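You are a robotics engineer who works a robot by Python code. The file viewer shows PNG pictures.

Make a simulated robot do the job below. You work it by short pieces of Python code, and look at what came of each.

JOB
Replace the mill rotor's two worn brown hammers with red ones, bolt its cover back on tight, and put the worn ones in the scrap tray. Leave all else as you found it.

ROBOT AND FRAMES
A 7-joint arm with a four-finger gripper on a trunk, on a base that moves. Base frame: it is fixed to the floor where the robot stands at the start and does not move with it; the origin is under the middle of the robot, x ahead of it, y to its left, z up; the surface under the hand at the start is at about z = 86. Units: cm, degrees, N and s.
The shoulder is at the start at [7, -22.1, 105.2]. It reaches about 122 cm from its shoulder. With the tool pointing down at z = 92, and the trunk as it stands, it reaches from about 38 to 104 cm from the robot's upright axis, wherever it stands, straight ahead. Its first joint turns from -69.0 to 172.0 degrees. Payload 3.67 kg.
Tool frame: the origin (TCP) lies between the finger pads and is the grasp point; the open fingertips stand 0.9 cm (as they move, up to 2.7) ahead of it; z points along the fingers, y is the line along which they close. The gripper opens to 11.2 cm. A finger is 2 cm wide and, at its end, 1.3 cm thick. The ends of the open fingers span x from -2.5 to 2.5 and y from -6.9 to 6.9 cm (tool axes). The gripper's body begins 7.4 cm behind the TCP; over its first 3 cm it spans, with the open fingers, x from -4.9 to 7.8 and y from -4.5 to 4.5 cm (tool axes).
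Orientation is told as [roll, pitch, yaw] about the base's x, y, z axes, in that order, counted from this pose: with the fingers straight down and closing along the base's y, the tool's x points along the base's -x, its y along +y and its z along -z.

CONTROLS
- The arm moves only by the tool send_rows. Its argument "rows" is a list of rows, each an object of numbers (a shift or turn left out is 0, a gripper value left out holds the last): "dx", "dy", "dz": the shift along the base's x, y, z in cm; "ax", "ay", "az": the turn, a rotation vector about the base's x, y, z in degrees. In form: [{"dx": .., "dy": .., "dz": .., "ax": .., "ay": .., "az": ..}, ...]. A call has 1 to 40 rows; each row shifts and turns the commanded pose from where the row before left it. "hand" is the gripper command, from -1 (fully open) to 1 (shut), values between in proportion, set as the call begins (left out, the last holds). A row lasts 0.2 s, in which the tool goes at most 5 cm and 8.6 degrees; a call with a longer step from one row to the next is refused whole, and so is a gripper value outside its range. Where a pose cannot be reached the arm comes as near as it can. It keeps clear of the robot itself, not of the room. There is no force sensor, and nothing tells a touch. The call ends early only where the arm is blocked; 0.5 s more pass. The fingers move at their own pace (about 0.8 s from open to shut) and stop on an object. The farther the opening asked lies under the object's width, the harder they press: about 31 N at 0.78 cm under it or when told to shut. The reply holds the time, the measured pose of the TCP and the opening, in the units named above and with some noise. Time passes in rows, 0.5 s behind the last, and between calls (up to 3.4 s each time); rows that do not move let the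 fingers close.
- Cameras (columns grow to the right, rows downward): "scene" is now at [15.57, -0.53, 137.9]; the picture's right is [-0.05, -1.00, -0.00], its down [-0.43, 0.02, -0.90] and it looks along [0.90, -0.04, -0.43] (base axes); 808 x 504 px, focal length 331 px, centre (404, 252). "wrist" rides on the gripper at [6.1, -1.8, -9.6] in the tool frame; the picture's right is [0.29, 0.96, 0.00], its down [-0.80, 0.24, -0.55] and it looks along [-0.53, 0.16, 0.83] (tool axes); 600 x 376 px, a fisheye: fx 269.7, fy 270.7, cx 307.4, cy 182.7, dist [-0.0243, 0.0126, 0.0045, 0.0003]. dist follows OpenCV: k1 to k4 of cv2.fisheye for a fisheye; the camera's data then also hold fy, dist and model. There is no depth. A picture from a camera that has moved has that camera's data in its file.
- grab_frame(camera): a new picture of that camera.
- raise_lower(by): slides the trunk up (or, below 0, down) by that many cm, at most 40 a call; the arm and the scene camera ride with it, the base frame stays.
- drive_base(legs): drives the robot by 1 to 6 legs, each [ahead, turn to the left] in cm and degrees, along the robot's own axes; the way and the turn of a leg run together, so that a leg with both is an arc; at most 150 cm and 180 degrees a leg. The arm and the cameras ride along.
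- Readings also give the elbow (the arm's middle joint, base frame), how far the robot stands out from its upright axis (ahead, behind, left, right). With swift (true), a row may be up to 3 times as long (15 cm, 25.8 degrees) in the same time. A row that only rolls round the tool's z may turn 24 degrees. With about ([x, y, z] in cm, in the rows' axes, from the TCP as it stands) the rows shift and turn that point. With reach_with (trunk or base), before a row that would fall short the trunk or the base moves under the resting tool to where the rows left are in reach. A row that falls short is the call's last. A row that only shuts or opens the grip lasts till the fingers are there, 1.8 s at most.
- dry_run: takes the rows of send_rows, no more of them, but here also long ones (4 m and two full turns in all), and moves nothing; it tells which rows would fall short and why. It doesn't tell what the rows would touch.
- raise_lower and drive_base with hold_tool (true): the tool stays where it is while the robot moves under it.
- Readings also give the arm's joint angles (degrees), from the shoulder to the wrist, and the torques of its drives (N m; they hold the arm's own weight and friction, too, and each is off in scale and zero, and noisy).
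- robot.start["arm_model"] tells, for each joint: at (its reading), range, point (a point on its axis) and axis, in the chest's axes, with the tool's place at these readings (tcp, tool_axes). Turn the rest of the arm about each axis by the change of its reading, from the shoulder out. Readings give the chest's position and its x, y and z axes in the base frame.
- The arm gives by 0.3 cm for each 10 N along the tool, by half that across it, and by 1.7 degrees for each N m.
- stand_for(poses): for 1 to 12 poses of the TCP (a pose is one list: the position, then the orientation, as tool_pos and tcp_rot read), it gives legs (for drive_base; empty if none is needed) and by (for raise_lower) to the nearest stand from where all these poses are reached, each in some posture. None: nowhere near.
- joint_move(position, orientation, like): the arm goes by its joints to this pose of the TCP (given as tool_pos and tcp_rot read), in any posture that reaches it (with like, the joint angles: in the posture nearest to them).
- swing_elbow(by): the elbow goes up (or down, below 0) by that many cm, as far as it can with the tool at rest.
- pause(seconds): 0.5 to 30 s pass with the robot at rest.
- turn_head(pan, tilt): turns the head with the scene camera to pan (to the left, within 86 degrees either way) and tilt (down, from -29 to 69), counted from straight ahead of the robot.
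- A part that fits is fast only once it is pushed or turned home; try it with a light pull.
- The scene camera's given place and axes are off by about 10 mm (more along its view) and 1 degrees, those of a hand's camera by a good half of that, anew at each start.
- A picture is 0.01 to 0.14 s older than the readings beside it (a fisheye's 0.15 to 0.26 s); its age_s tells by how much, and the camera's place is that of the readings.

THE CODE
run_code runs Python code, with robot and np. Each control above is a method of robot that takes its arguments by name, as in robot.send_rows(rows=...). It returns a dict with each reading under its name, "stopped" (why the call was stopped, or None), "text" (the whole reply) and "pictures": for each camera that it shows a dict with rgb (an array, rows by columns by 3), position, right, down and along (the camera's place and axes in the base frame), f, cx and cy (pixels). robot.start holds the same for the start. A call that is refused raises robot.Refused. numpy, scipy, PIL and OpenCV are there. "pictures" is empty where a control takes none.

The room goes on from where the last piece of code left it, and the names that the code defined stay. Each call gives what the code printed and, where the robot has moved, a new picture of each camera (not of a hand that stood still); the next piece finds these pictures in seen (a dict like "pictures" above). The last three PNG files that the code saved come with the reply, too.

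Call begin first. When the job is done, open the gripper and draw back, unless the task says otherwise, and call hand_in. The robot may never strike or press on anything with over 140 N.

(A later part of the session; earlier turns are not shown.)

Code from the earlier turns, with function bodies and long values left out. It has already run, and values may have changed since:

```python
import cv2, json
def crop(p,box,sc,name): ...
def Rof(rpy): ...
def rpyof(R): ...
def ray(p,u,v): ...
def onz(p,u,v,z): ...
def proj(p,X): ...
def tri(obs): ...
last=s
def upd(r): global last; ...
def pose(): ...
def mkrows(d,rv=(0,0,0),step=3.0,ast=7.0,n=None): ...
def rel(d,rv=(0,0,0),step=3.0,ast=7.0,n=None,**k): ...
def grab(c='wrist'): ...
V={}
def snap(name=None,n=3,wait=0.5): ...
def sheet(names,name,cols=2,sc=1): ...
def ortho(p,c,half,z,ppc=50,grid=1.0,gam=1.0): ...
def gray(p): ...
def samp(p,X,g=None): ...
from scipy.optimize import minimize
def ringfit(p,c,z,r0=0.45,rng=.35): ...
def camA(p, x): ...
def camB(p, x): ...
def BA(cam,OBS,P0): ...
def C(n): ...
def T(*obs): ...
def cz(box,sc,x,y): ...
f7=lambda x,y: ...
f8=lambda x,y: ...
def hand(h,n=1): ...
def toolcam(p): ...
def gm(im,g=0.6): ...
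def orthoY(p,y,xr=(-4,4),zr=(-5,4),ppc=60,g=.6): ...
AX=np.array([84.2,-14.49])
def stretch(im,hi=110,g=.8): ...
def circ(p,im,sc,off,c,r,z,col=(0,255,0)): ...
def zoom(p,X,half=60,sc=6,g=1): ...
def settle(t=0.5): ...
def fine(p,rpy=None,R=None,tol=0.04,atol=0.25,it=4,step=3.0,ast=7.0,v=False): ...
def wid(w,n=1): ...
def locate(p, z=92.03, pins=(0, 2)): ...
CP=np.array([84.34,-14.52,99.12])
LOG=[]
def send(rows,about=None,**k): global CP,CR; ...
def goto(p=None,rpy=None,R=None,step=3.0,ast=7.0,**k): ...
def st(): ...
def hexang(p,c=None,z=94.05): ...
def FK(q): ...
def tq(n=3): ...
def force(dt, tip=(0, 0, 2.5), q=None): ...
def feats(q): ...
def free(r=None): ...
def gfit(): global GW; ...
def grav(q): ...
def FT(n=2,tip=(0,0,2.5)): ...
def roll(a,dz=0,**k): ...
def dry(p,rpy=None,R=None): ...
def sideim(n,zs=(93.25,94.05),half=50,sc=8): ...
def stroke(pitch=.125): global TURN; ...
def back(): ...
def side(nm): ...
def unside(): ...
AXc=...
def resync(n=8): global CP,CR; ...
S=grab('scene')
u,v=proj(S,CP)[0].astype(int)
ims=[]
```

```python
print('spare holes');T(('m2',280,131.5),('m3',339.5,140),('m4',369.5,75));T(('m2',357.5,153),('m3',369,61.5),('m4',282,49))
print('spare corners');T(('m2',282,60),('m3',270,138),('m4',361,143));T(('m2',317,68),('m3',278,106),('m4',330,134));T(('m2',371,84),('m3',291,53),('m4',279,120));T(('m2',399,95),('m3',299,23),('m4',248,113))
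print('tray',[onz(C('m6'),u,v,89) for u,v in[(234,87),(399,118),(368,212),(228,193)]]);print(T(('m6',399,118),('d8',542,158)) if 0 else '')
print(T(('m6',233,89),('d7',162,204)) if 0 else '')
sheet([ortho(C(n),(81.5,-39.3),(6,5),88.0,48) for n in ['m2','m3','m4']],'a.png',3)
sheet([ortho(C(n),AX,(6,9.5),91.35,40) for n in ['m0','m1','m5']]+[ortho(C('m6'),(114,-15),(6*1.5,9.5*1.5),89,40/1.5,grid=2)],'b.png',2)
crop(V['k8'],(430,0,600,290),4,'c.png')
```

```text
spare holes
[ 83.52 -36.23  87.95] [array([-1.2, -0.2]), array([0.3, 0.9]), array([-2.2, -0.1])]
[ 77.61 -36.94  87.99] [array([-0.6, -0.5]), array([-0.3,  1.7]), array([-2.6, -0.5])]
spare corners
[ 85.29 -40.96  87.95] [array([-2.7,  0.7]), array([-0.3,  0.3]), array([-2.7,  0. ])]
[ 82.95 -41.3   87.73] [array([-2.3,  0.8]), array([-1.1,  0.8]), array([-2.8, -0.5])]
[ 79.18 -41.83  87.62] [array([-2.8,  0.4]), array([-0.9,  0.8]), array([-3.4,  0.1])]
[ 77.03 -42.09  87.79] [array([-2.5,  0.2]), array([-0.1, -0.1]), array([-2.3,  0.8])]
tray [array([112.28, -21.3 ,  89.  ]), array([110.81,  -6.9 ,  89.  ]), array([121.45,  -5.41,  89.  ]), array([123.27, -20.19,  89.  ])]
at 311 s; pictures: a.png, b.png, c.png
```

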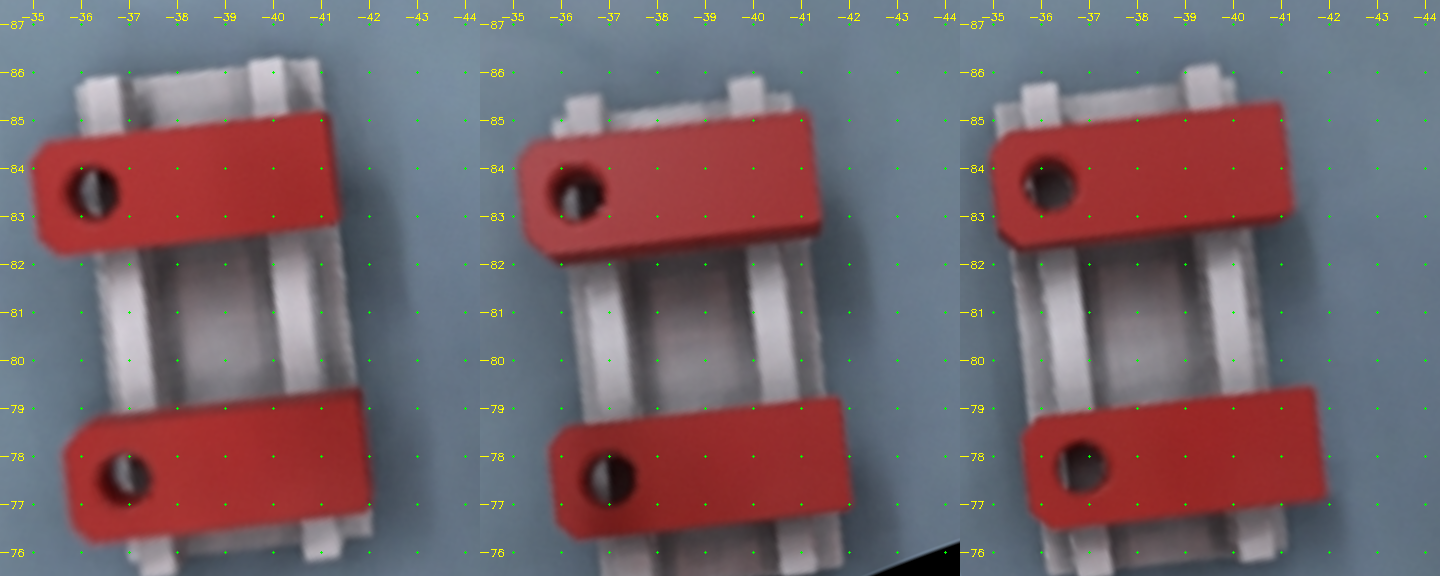

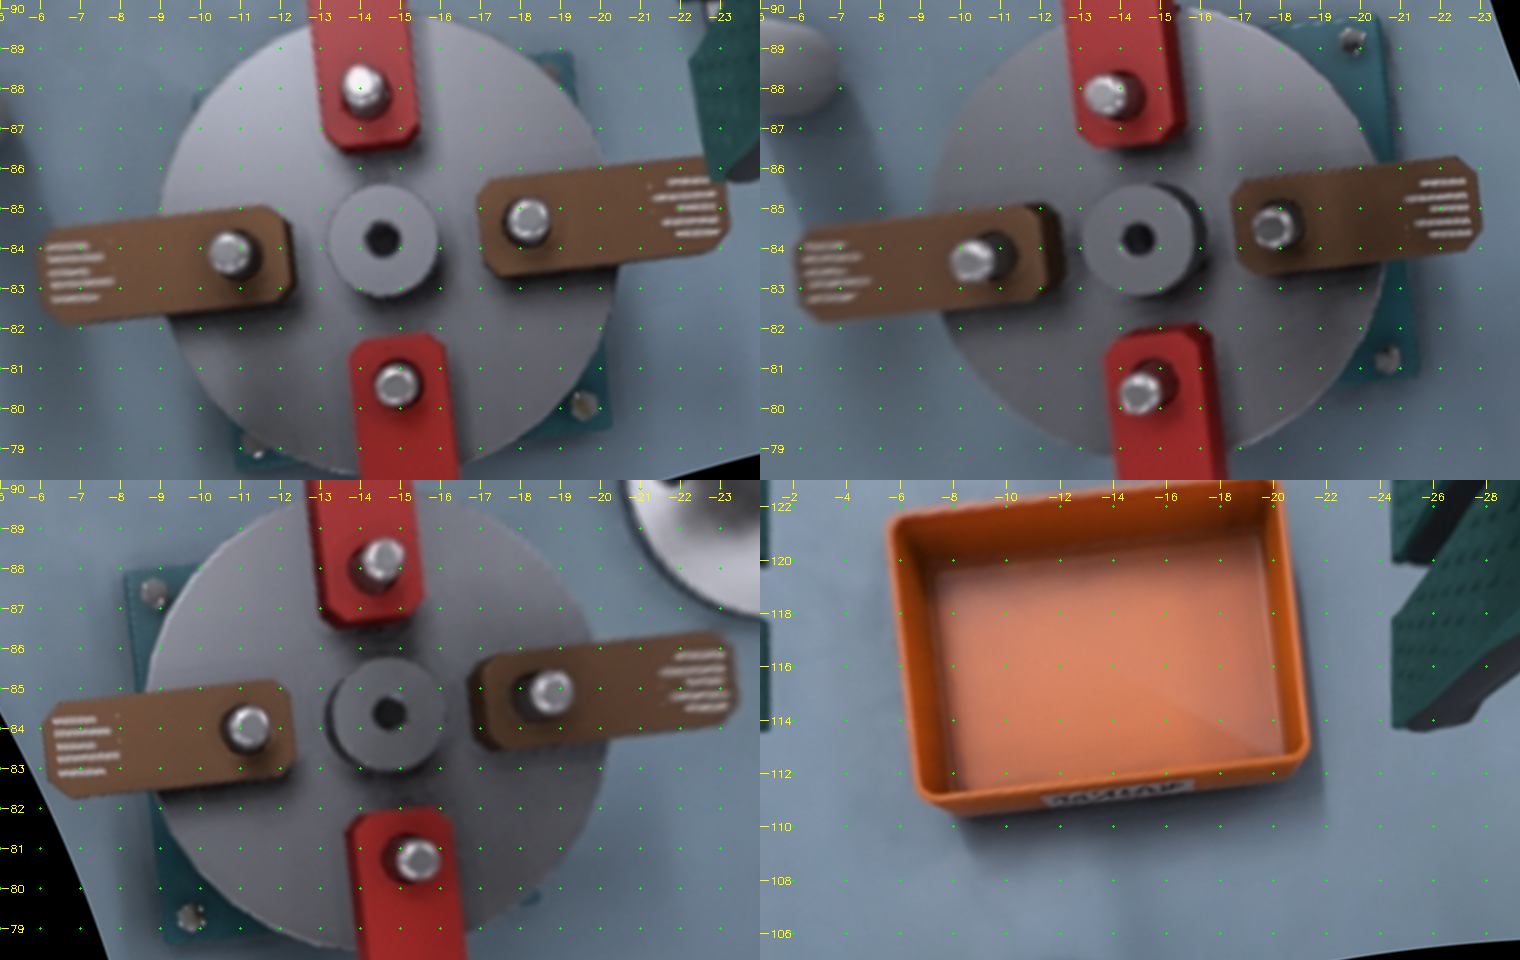

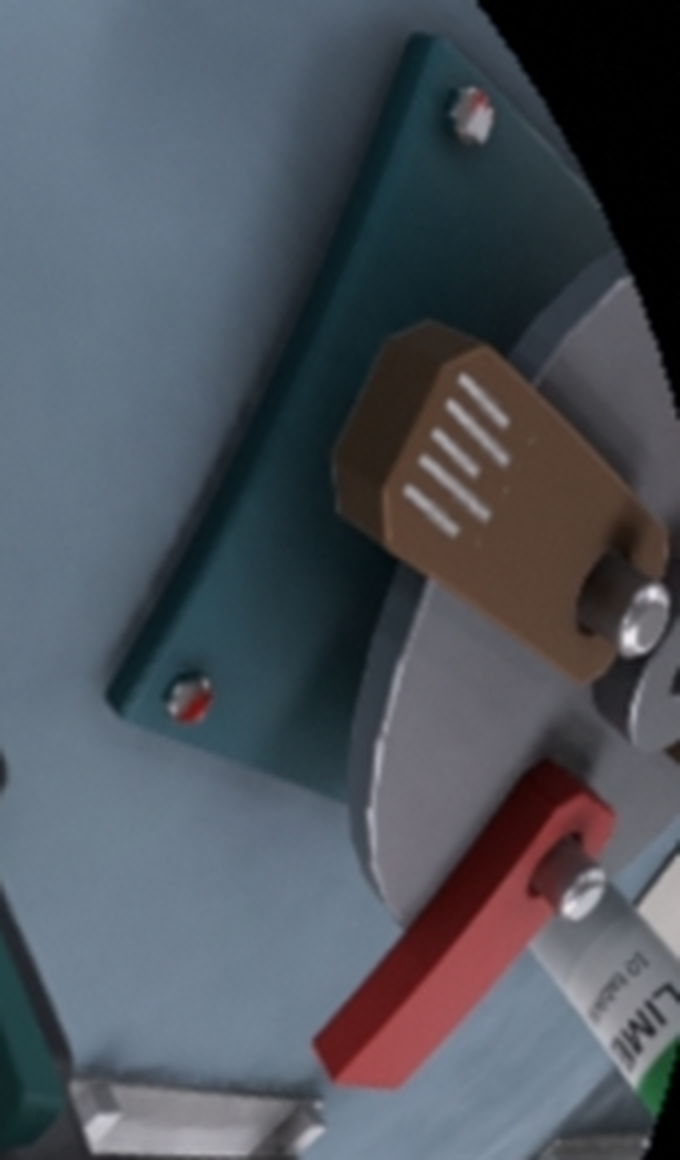

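```python
def U(a): return np.array([np.cos(np.radians(a)),np.sin(np.radians(a))])
PIN={k:AX+3.6*U(6.5+90*k) for k in range(4)};print(PIN)
goto([100,-18,101],[0,0,-40]);wid(3.8)
g=PIN[3]+2.4*U(-83.5)
goto([*g,97],[0,0,-83.5]);free();snap('n0');free();st()
goto([*g,94.6],step=1);snap('n1');free();st()
def overlay(n,c,z,half=5,ppc=60):
    p=C(n);im=ortho(p,c,half,z,ppc,gam=.8)
    for y in(-1.2,1.2):
        for x in np.arange(-2.5,2.6,.25):
            X=p['P']+p['R']@np.array([x,y,0]);cv2.circle(im,(int((c[1]+half-X[1])*ppc),int((c[0]+half-X[0])*ppc)),2,(0,255,255),-1)
    return im
sheet([overlay(n,g,91.35) for n in('n0','n1')],'a.png')
```

```text
{0: array([ 87.78, -14.08]), 1: array([ 83.79, -10.91]), 2: array([ 80.62, -14.9 ]), 3: array([ 84.61, -18.07])}
t 316.4 cmd [ 84.88 -20.45  97.  ] [  0.    0.  -83.5] err [-0.02  0.26  0.13] [-0.11  0.09  0.5 ] w 3.81 q [153.9, 16.0, 14.8, 112.6, -28.2, -48.3, 109.6] tq [31.88, -8.16, 5.89, -12.14, 0.17, 0.4, 0.0]
t 317.9 cmd [ 84.88 -20.45  94.6 ] [  0.    0.  -83.5] err [0.1  0.05 0.01] [-0.11  0.09  0.5 ] w 3.81 q [152.3, 15.4, 14.1, 113.2, -28.5, -45.7, 109.6] tq [33.36, -6.73, 4.75, -11.15, 0.33, 0.22, -0.13]
at 318 s; pictures: scene, wrist, a.png
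```

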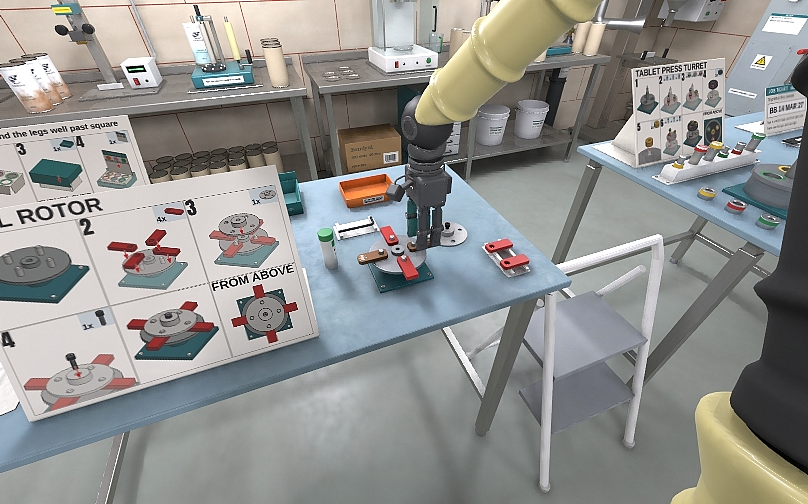

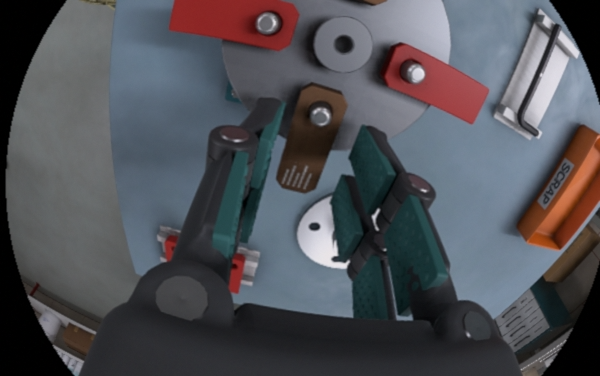

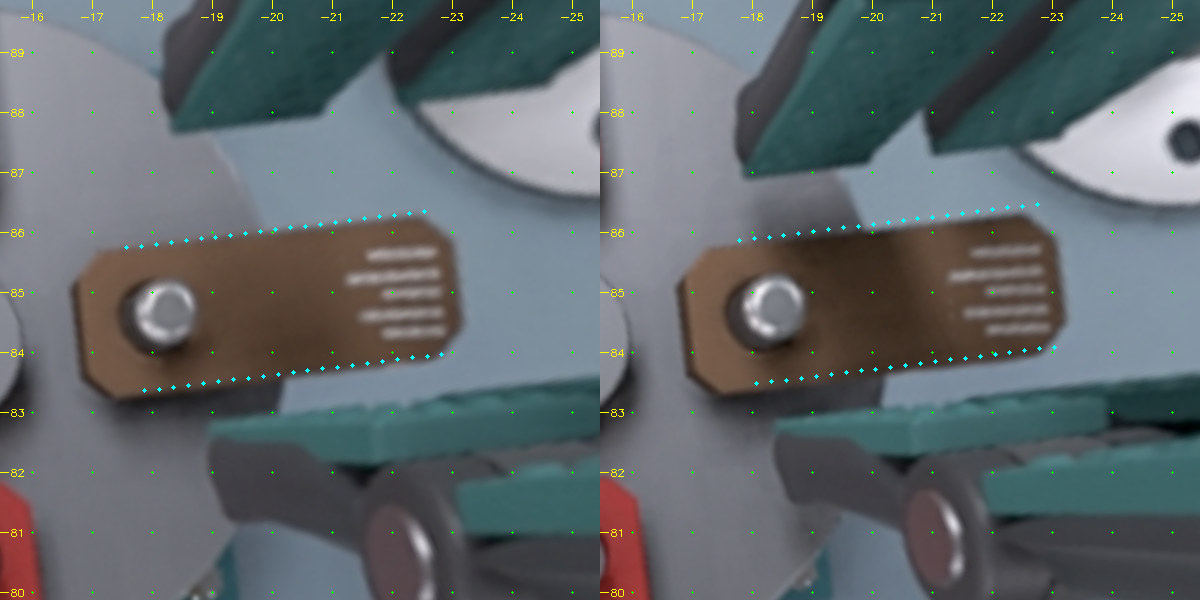

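```python
goto([g[0]-.04,g[1],93.4],step=.6);gfit();print(FT(3));snap('n2')
wid(2.1);print(last['grip_width'],FT(2))
hand(1);f=FT(3);print(last['grip_width'],f);snap('n3')
rel([-f[0]/60,-f[1]/60,0]);print(FT(2))
for i in range(7):
    rel([0,0,.3]);f=FT(2);print(CP,f,last['grip_width'])
    if f[2]>10: break
    if i in(1,4): snap('n4_%d'%i)
snap('n5')
sheet([gm(V[n]['rgb'][0:240,190:440],.8) for n in ['n3','n4_1','n4_4','n5']],'a.png',2,2.5)
```

```text
gfit 82 [0.46 0.61 0.43 0.46 0.07 0.07 0.06]
[-0.02 -0.12  0.03 -0.03]
2.41 [ 2.4   0.27  0.57 -0.02]
2.41 [ 3.07 -0.45 -0.68 -0.11]
[ 1.12 -0.27  0.91 -0.05]
[ 84.79 -20.44  93.7 ] [ 1.04 -1.05  1.   -0.07] 2.41
[ 84.79 -20.44  94.  ] [ 0.9  -0.42  0.92 -0.06] 2.41
[ 84.79 -20.44  94.3 ] [-0.07 -0.2   0.82  0.08] 2.41
[ 84.79 -20.44  94.6 ] [ 0.14 -0.18  1.55  0.09] 2.41
[ 84.79 -20.44  94.9 ] [ 1.57  0.69  0.02 -0.13] 2.41
[ 84.79 -20.44  95.2 ] [-0.18 -0.52  1.06 -0.06] 2.41
[ 84.79 -20.44  95.5 ] [ 0.27 -0.03  0.76  0.  ] 2.41
at 333 s; pictures: scene, wrist, a.png
```

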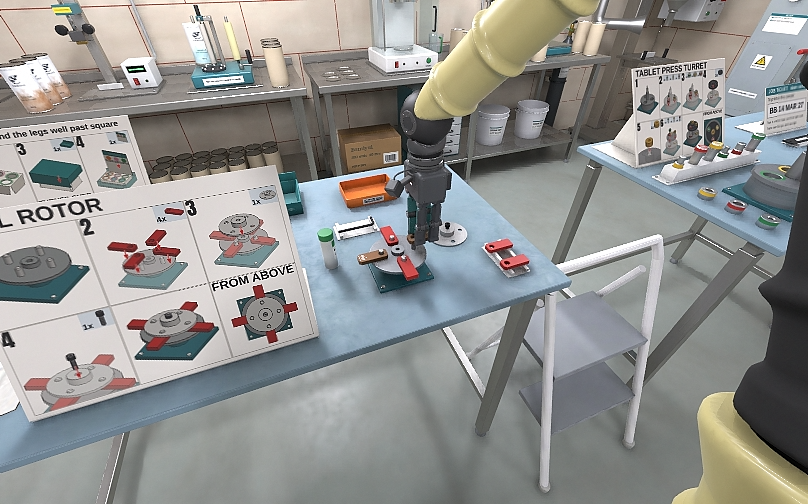

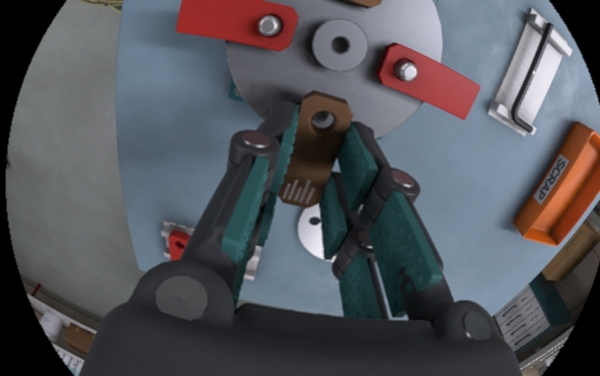

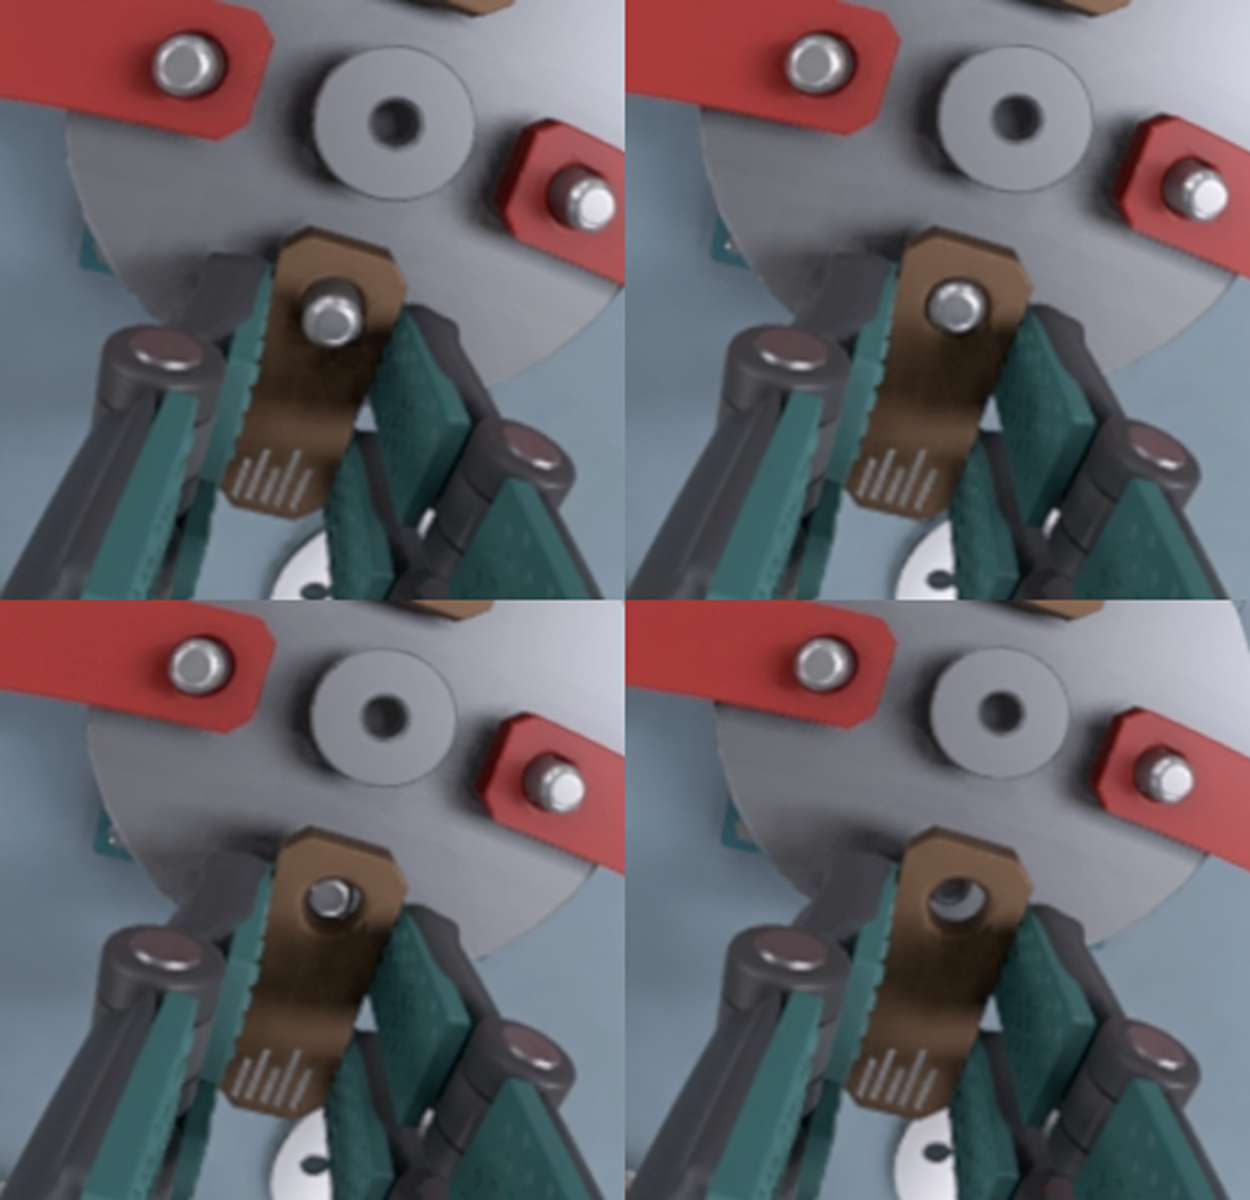

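```python
REF3=CP.copy()
goto([*CP[:2],100],step=1.5)
print(dry([117.2,-16.2,89],[0,0,6.5]))
goto([117.2,-16.2,96],[0,0,6.5]);st();snap('o0');print(FT(2))
sheet([ortho(C(n),(116.5,-13.5),9,89,36,grid=2) for n in['m6','o0']],'a.png')
```

```text
every row is in reach
t 337.7 cmd [117.2 -16.2  96. ] [0.  0.  6.5] err [0.06 0.22 0.09] [-0.06 -0.31  0.4 ] w 2.41 q [116.6, 12.3, 40.2, 51.2, -41.8, -77.7, 14.6] tq [54.47, -2.56, 8.76, -12.24, 0.13, 0.27, 0.04]
[-0.21  0.32  1.2  -0.03]
at 339 s; pictures: scene, wrist, a.png
```

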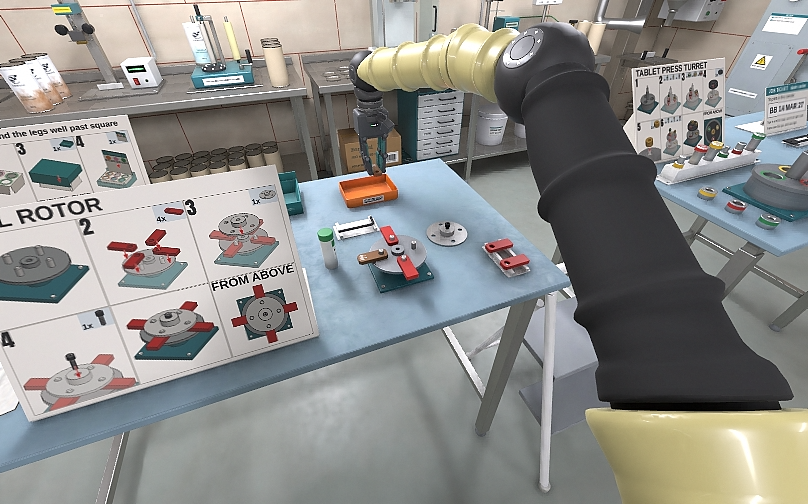

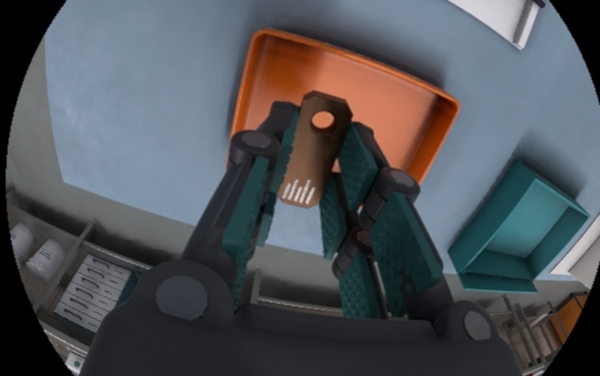

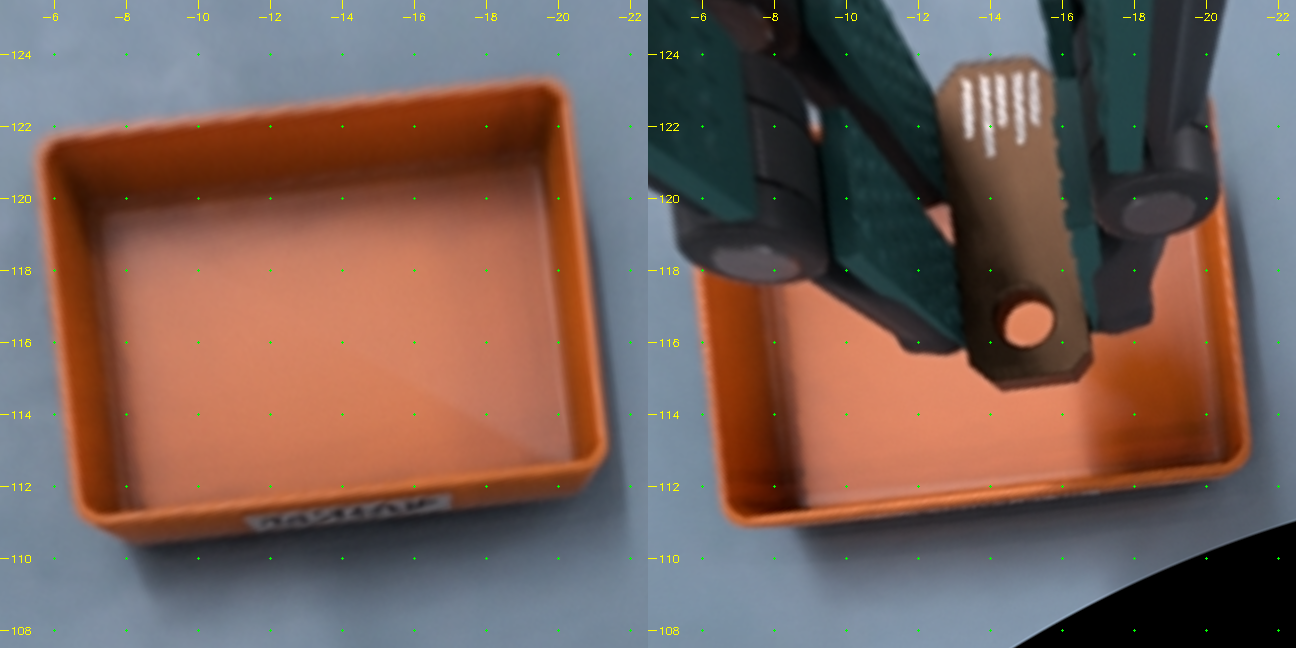

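```python
def touchdown(z0,zmin,dz=.15,thr=2.2):
    goto([*CP[:2],z0],step=1.2);b=FT(3)
    while CP[2]>zmin:
        rel([0,0,-dz]);f=FT(2)-b;print(round(CP[2],2),f)
        if f[2]<-thr: return True
    return False
goto([117.5,-16.2,93],step=1.5)
touchdown(89.8,88.8);rel([0,0,.08]);wid(3.6);snap('o1');free()
goto([*CP[:2],93],step=1);free();goto([*CP[:2],99]);free();snap('o2')
g=PIN[1]+2.4*U(96.5)
goto([97,-14,104],[0,0,50]);free();wid(3.8)
goto([*g,104],[0,0,96.5]);free();goto([*g,97]);free();snap('n10');st()
goto([*g,94.6],step=1);snap('n11');free();st()
sheet([overlay(n,g,91.35) for n in('n10','n11')],'a.png');sheet(['o1','o2'],'b.png')
```

```text
89.65 [0.12 0.03 0.14 0.03]
89.5 [ 0.03  0.06  0.42 -0.04]
89.35 [ 0.15  0.18 -0.08 -0.02]
89.2 [ 0.05  0.45 -2.29  0.1 ]
t 356.1 cmd [83.52 -8.53 97.  ] [ 0.   0.  96.5] err [ 0.02  0.42 -0.06] [ 0.12 -0.19  0.1 ] w 3.82 q [133.2, 31.7, 52.8, 112.4, -59.1, -68.4, -34.0] tq [35.9, -7.05, 14.58, -7.96, 0.18, 0.37, 0.05]
t 357.6 cmd [83.52 -8.53 94.6 ] [ 0.   0.  96.5] err [ 0.13  0.36 -0.06] [ 0.22 -0.18  0.1 ] w 3.82 q [131.4, 31.7, 52.2, 113.1, -61.2, -66.7, -33.0] tq [37.82, -6.93, 15.07, -7.54, 0.27, 0.41, 0.08]
at 358 s; pictures: scene, wrist, a.png, b.png
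```

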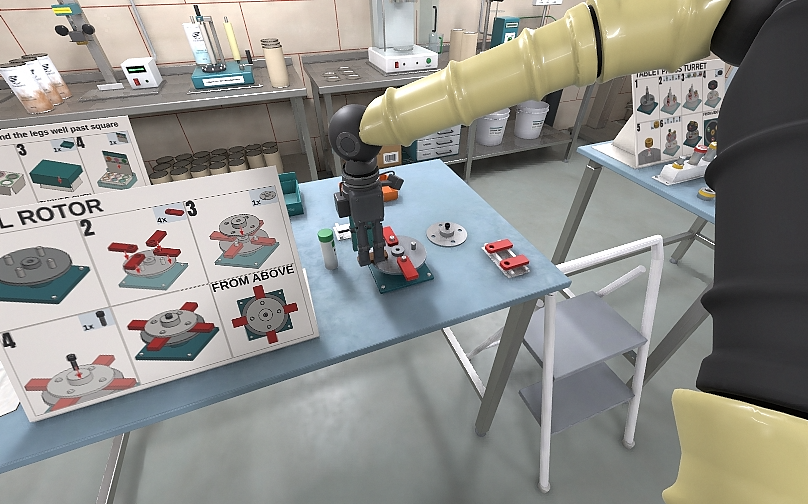

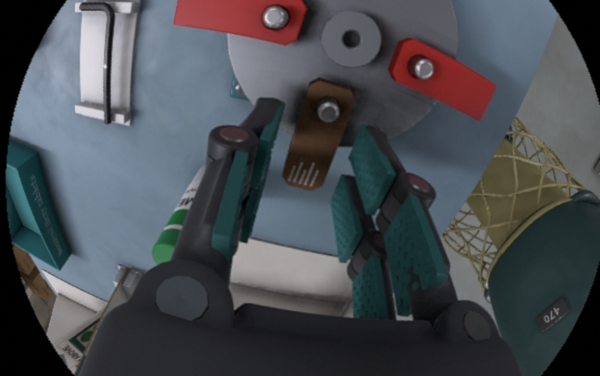

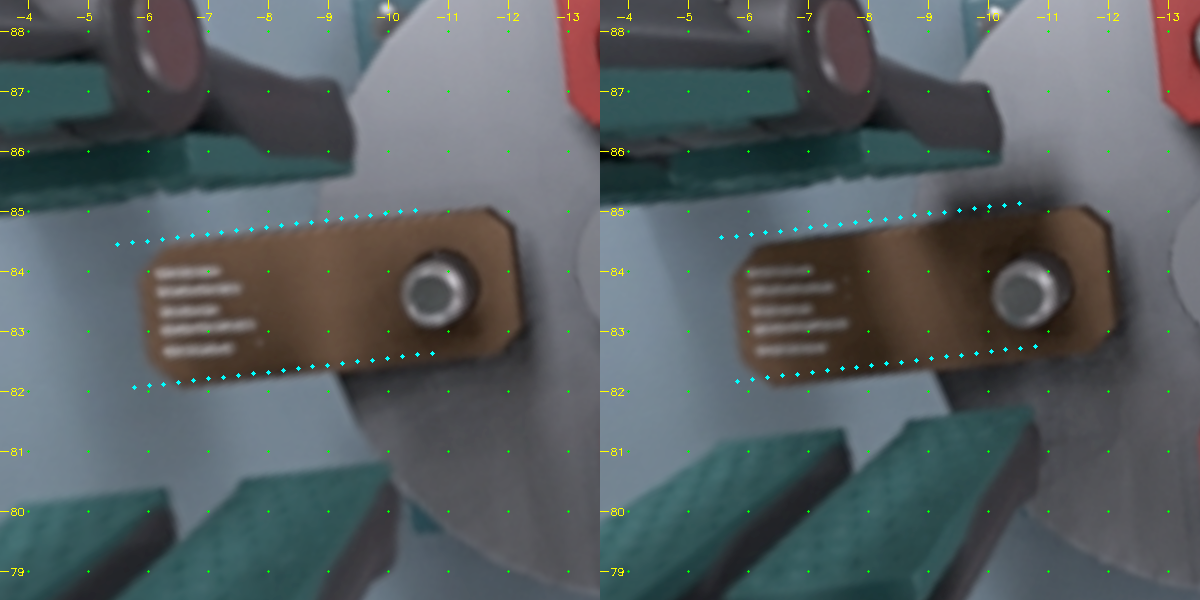

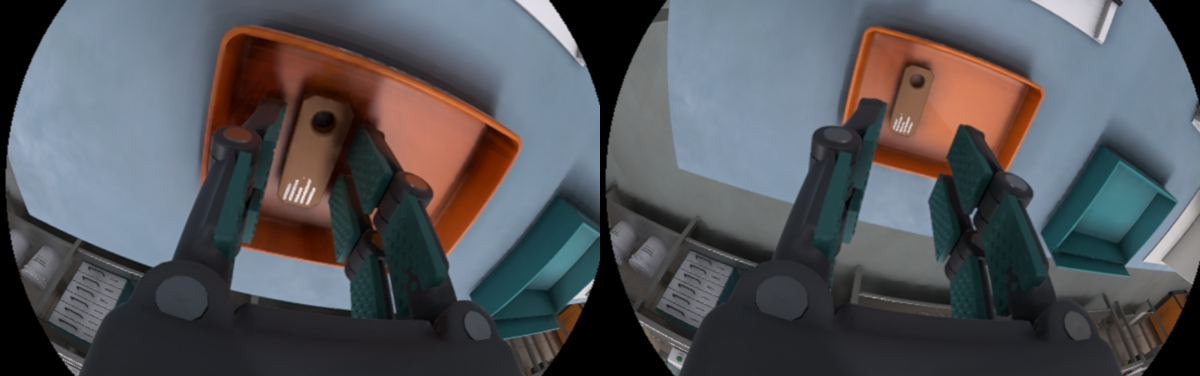

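```python
print(np.array(LOG[-10:]))
CP+=np.array([.08,.32,0])
goto([g[0],g[1],93.4],step=.6);gfit();print(FT(3));snap('n12')
wid(2.1);print(last['grip_width'],FT(2))
hand(1);f=FT(3);print(last['grip_width'],f);snap('n13')
rel([-f[0]/60,-f[1]/60,0]);print(FT(2))
for i in range(7):
    rel([0,0,.3]);f=FT(2);print(CP,f,last['grip_width'])
    if f[2]>10: break
    if i in(1,4): snap('n14_%d'%i)
snap('n15');REF1=CP.copy()
sheet([gm(V[n]['rgb'][0:240,190:440],.8) for n in ['n13','n14_1','n14_4','n15']],'a.png',2,2.5)
```

```text
[[ 0.02  0.23 -0.1  -0.08 -0.21  0.3 ]
 [ 0.07  0.17 -0.06 -0.08 -0.21  0.3 ]
 [ 0.03  0.19  0.12 -0.08 -0.21  0.3 ]
 [ 0.02  0.2   0.04 -0.08 -0.21  0.3 ]
 [ 0.17  0.1   0.05 -0.08 -0.21  0.3 ]
 [-0.02  0.16  0.06 -0.08 -0.21  0.4 ]
 [ 0.1   0.27 -0.01  0.14  0.01  0.2 ]
 [ 0.12  0.15 -0.1   0.12 -0.19  0.3 ]
 [-0.01  0.4  -0.04  0.12 -0.19  0.1 ]
 [ 0.12  0.34 -0.07  0.12 -0.19  0.1 ]]
gfit 89 [0.45 0.61 0.43 0.47 0.07 0.07 0.06]
[-0.07 -0.09  0.11  0.03]
2.4 [ 0.2  -0.34 -1.2  -0.06]
2.4 [ 0.03 -0.11 -0.43 -0.  ]
[-0.03  0.05 -1.08  0.02]
[83.52 -8.53 93.7 ] [-0.15 -0.24  0.53 -0.05] 2.4
[83.52 -8.53 94.  ] [-0.98  0.73  0.75 -0.06] 2.4
[83.52 -8.53 94.3 ] [0.11 0.7  1.82 0.05] 2.4
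[83.52 -8.53 94.6 ] [0.21 0.05 0.11 0.02] 2.4
[83.52 -8.53 94.9 ] [ 0.21 -0.27  0.79 -0.  ] 2.4
[83.52 -8.53 95.2 ] [-0.22  0.07  1.29 -0.02] 2.4
[83.52 -8.53 95.5 ] [-0.21  0.01  0.95  0.05] 2.4
at 374 s; pictures: scene, wrist, a.png
```

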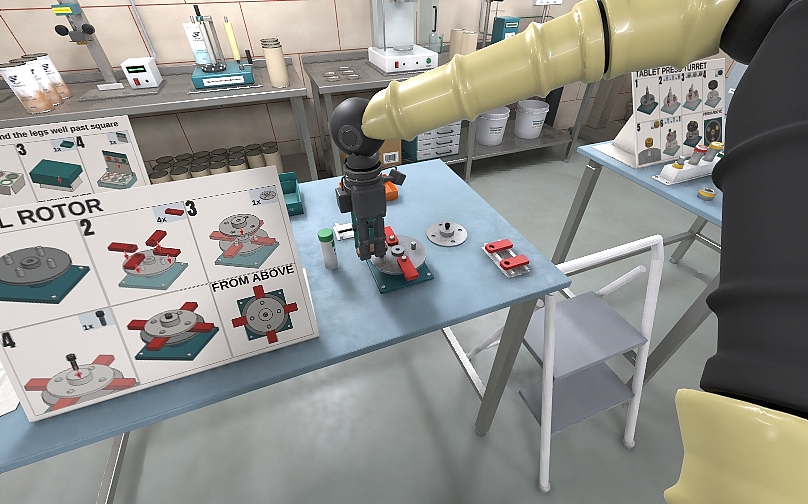

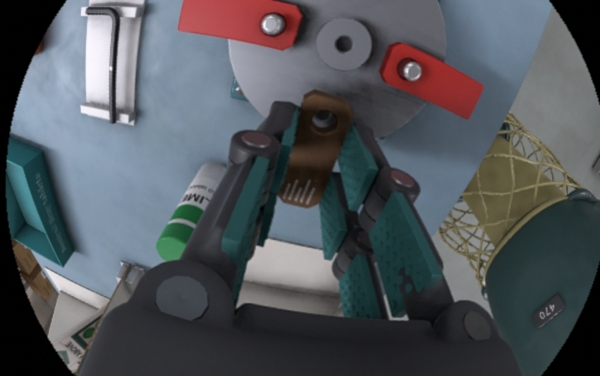

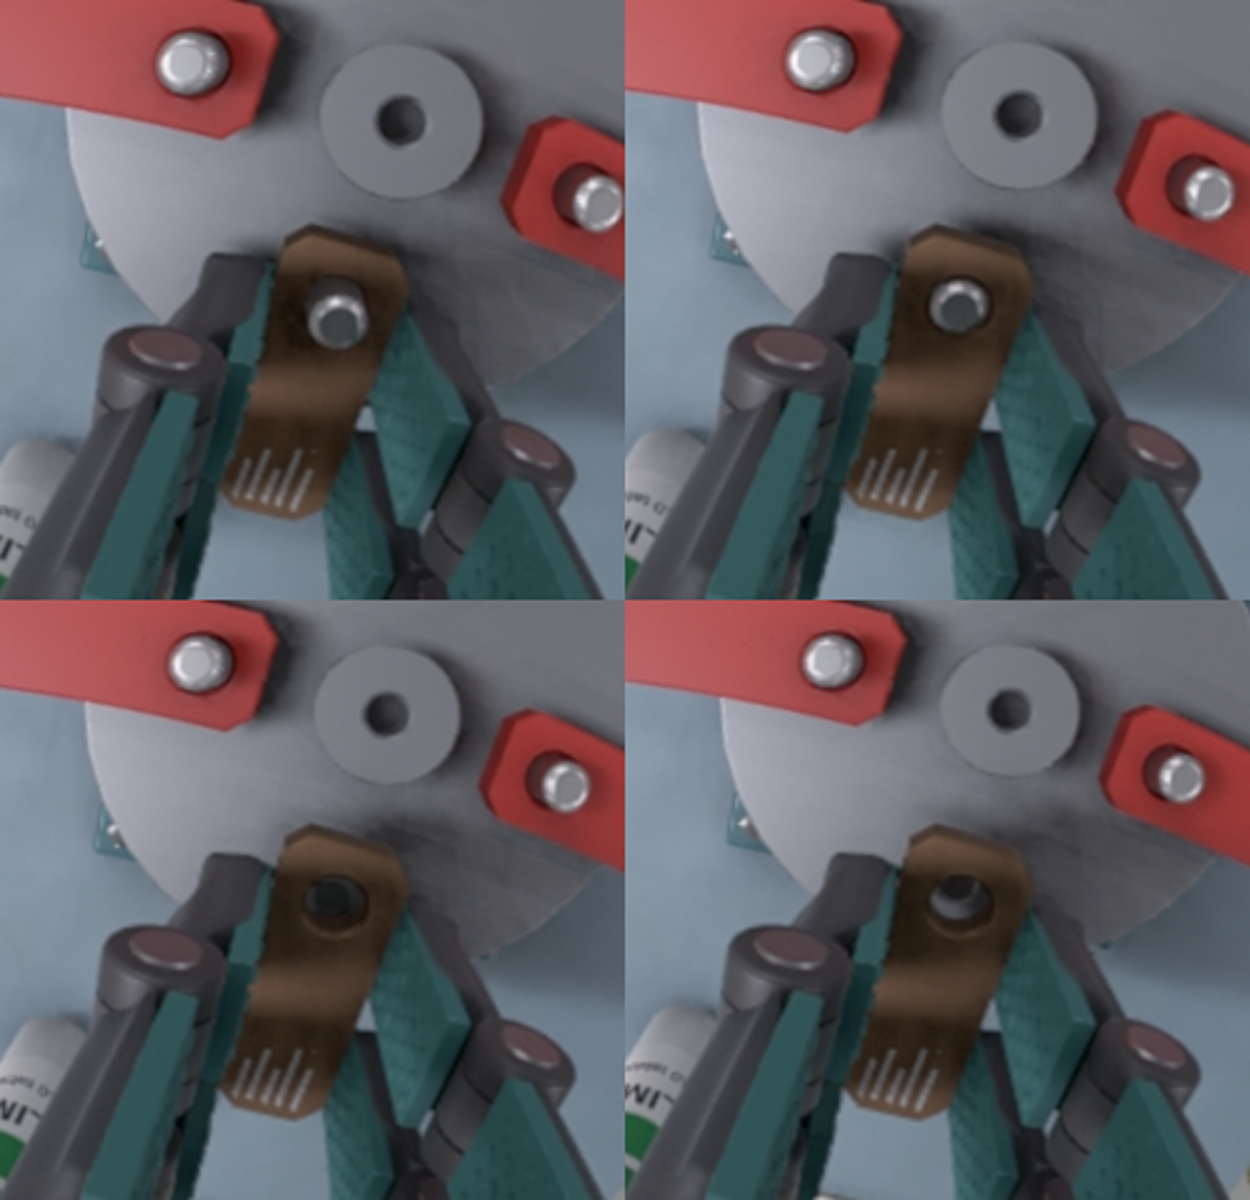

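```python
goto([*CP[:2],103],step=1.5)
goto([98,-13,103],[0,0,60]);goto([116.9,-10.8,96],[0,0,6.5]);st()
touchdown(89.7,88.8);rel([0,0,.08]);wid(3.6);free()
goto([*CP[:2],93],step=1);free();goto([*CP[:2],99]);free();snap('o3')
H1=np.array([83.55,-36.25]);H2=np.array([77.6,-36.95])
g=H1+2.4*U(-83.5)
goto([95,-30,101],[0,0,-50]);free();wid(3.6)
goto([*g,98],[0,0,-83.5]);free();goto([*g,94]);free();snap('r0');st()
goto([*g,91.3],step=1);snap('r1');free();st()
sheet([overlay(n,g,87.95) for n in('r0','r1')],'a.png');sheet(['o3'],'b.png',1)
```

```text
t 378.6 cmd [116.9 -10.8  96. ] [-0.   0.   6.5] err [-0.05 -0.4   0.06] [0.  0.  0.1] w 2.4 q [116.6, 9.3, 40.5, 51.1, -40.7, -77.6, 17.5] tq [53.12, -1.58, 7.98, -12.67, 0.25, 0.19, -0.08]
89.55 [ 0.01 -0.15 -0.47  0.02]
89.4 [-0.11 -0.25  1.47 -0.04]
89.25 [ 0.08 -0.32  0.06  0.06]
89.1 [ 0.23 -0.3  -0.21  0.  ]
88.95 [-0.15  0.47 -2.99  0.06]
t 395.2 cmd [ 83.82 -38.63  94.  ] [  0.    0.  -83.5] err [-0.11 -0.28  0.  ] [-0.09 -0.11  0.1 ] w 3.55 q [156.6, 30.2, 2.9, 112.2, -39.3, -49.7, 101.1] tq [30.42, -20.33, 8.25, -10.48, 0.13, 0.31, -0.06]
t 396.9 cmd [ 83.82 -38.63  91.3 ] [  0.    0.  -83.5] err [-0.11 -0.12  0.05] [ 0.01 -0.1   0.1 ] w 3.55 q [154.4, 30.2, 2.7, 112.7, -40.5, -47.0, 102.0] tq [30.8, -20.09, 7.98, -10.16, 0.27, 0.26, -0.01]
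at 397 s; pictures: scene, wrist, a.png, b.png
```

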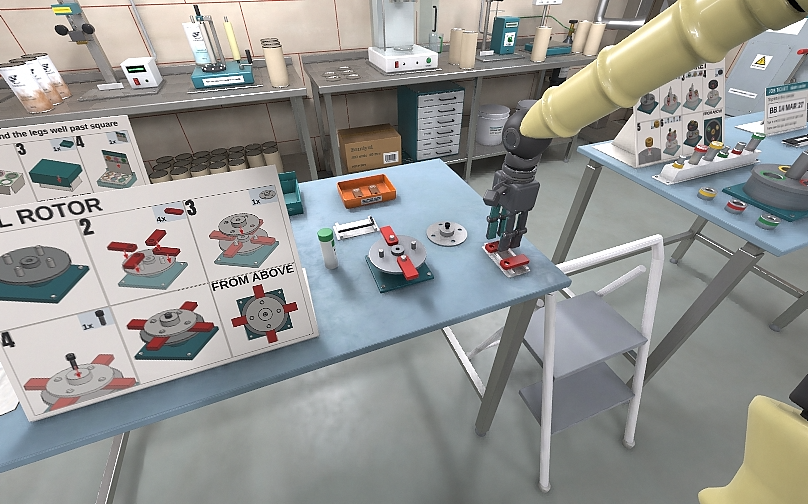

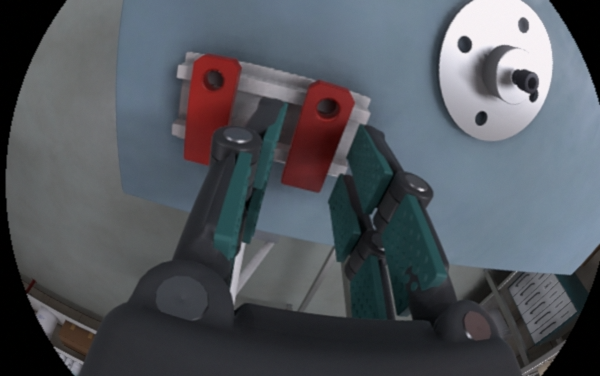

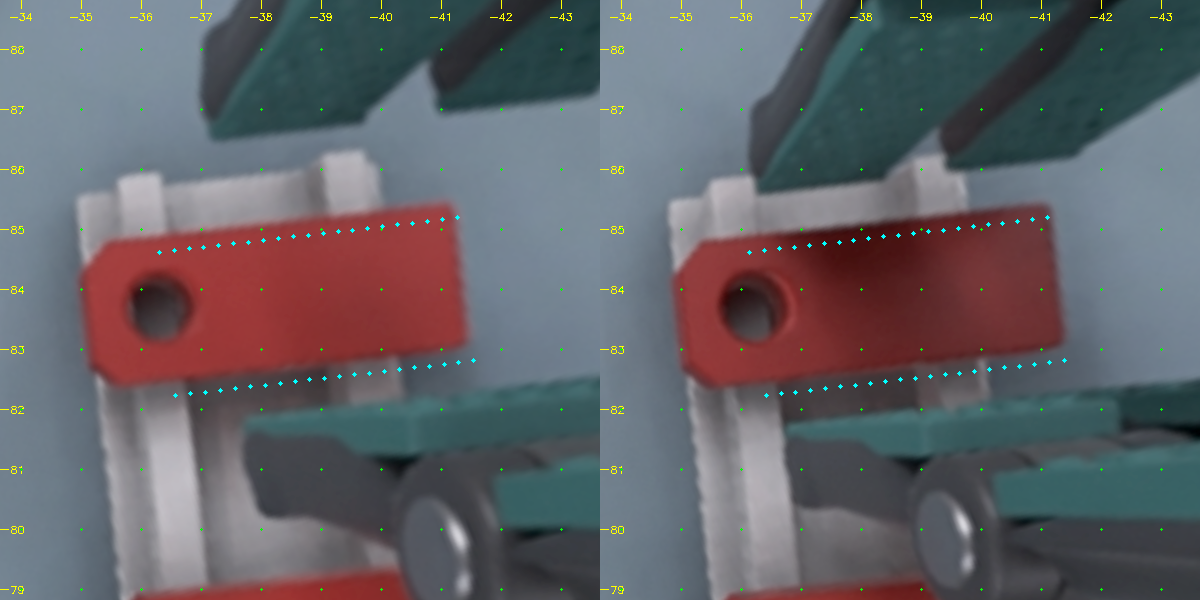

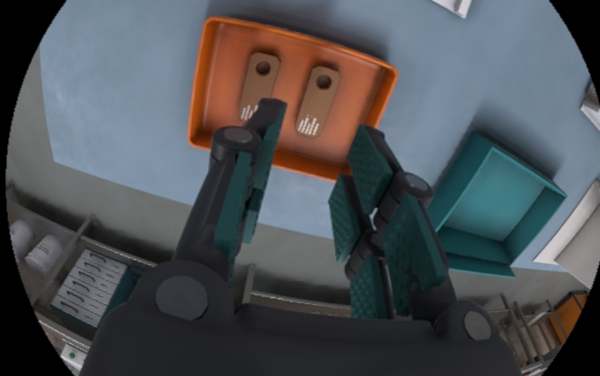

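```python
CP+=np.array([-.1,-.2,0])
goto([g[0]+.1,g[1]+.02,90.0],step=.6);gfit();print(FT(3))
wid(2.1);print(last['grip_width'],FT(2))
hand(1);print(last['grip_width'],FT(2));snap('r2')
rel([0,0,1],step=.5);print(FT(2));goto([*CP[:2],98],step=2)
goto([REF3[0],REF3[1],98]);goto([REF3[0],REF3[1],95.5],step=1);snap('r3');st()
sheet([gm(V[n]['rgb'][0:240,190:440],.8) for n in ['n5','r3']],'a.png',2,3)
```

```text
gfit 96 [0.51 0.6  0.43 0.47 0.07 0.07 0.06]
[ 0.26  0.08 -0.16 -0.02]
2.4 [-0.18  0.48  0.22  0.05]
2.4 [ 0.37 -0.6  -0.96 -0.01]
[-0.05  0.15  1.2   0.08]
t 407.5 cmd [ 84.79 -20.44  95.5 ] [  0.    0.  -83.5] err [0.08 0.1  0.05] [-0.09 -0.11  0.1 ] w 2.4 q [152.6, 17.5, 15.9, 113.3, -31.5, -47.4, 112.6] tq [33.89, -7.76, 6.5, -11.79, 0.2, 0.32, -0.01]
at 408 s; pictures: scene, wrist, a.png
```

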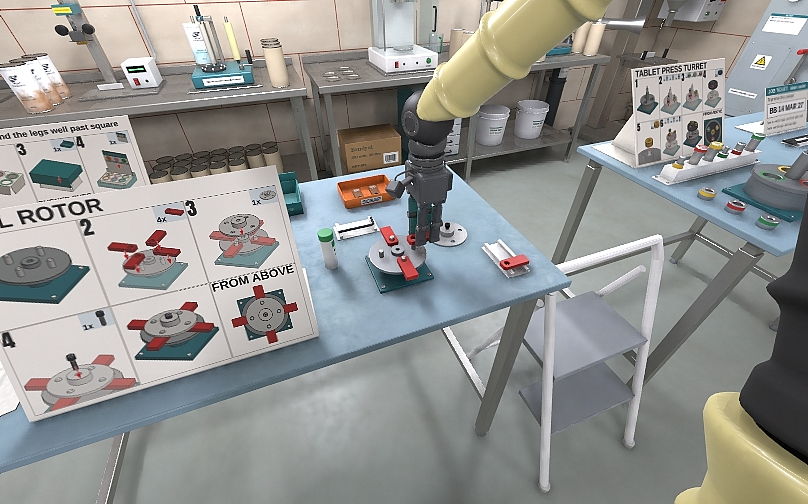

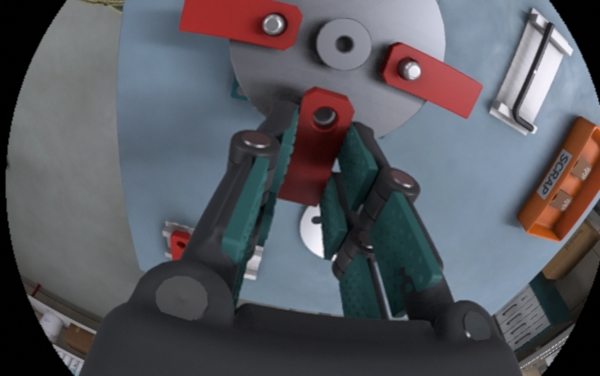

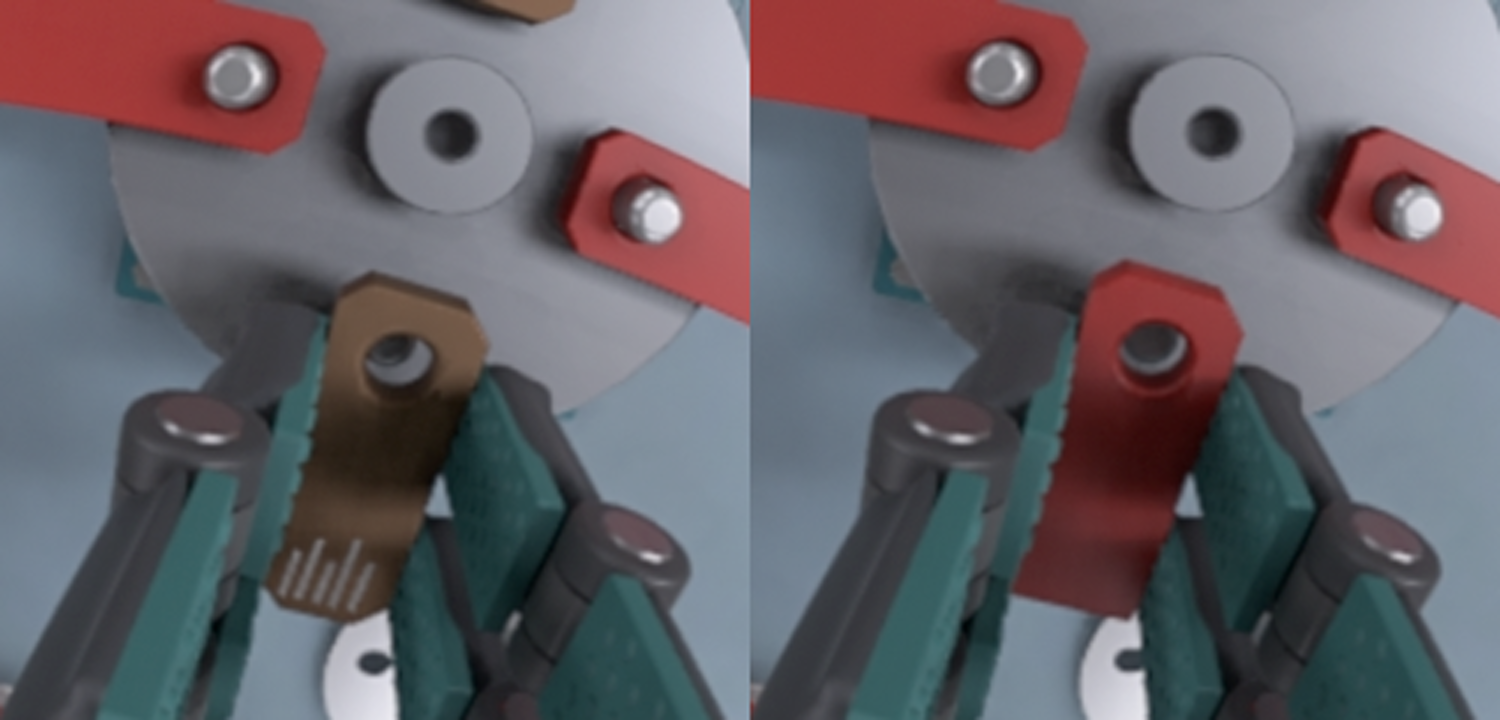

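```python
def edgefit(p,c,z,r,sign=0,rng=.35,d=.06,arc=None,ch=None,fitr=False):
    g=gray(p) if ch is None else p['rgb'][...,ch].astype(np.float32)
    a=np.linspace(0,2*np.pi,90,endpoint=False) if arc is None else np.radians(np.linspace(*arc,70));Uu=np.stack([np.cos(a),np.sin(a),0*a],-1)
    def f(x):
        Cc=np.array([x[0],x[1],z]);rr=x[2] if fitr else r;e=samp(p,Cc+Uu*(rr+d),g)-samp(p,Cc+Uu*(rr-d),g)
        e=np.abs(e) if sign==0 else np.maximum(e*sign,0)
        return -np.sqrt(e+1).mean()
    best=min(((f([c[0]+i,c[1]+j,r]),c[0]+i,c[1]+j,r) for i in np.arange(-rng,rng+.01,.05) for j in np.arange(-rng,rng+.01,.05)))
    x0=np.array(best[1:]);o=minimize(f,x0,method='Nelder-Mead',options=dict(xatol=1e-3,initial_simplex=x0+np.r_[np.zeros((1,3)),np.eye(3)*.03]))
    return o.x if fitr else o.x[:2]
def align(n,k,show=True):
    p=C(n);zt=p['P'][2]-2.05
    hub=edgefit(p,AX,91.4,.4,1,fitr=True);hub2=edgefit(p,hub[:2],91.4,1.4,0,rng=.1,fitr=True)
    h0=(p['P']+p['R']@[2.4,0,2.05])[:2]
    h=edgefit(p,h0,zt,.57,1,ch=0,fitr=True)
    pin=(hub[:2]+hub2[:2])/2+PIN[k]-AX
    im,off=zoom(p,[*PIN[k],92.5],95,4,.8)
    circ(p,im,4,off,hub,hub[2],91.4);circ(p,im,4,off,hub2,hub2[2],91.4);circ(p,im,4,off,h,h[2],zt,(255,255,0));circ(p,im,4,off,pin,.3,92.15,(0,255,255))
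    print(n,'hub',hub,hub2,'hole',h,'pin-hole',pin-h[:2])
    return pin-h[:2],im
ims=[]
for n,k in[('n5',3),('n15',1),('r3',3)]:
    e,im=align(n,k);ims.append(im)
sheet(ims[::2],'a.png',2)
```

```text
n5 hub [ 84.26 -14.46   0.45] [ 84.25 -14.43   1.4 ] hole [ 84.8  -17.97   0.59] pin-hole [-0.13 -0.05]
n15 hub [ 84.17 -14.51   0.42] [ 84.13 -14.53   1.36] hole [ 83.69 -10.94   0.59] pin-hole [ 0.05 -0.  ]
r3 hub [ 84.32 -14.46   0.45] [ 84.31 -14.42   1.39] hole [ 84.68 -17.88   0.57] pin-hole [ 0.05 -0.13]
at 408 s; pictures: a.png
```

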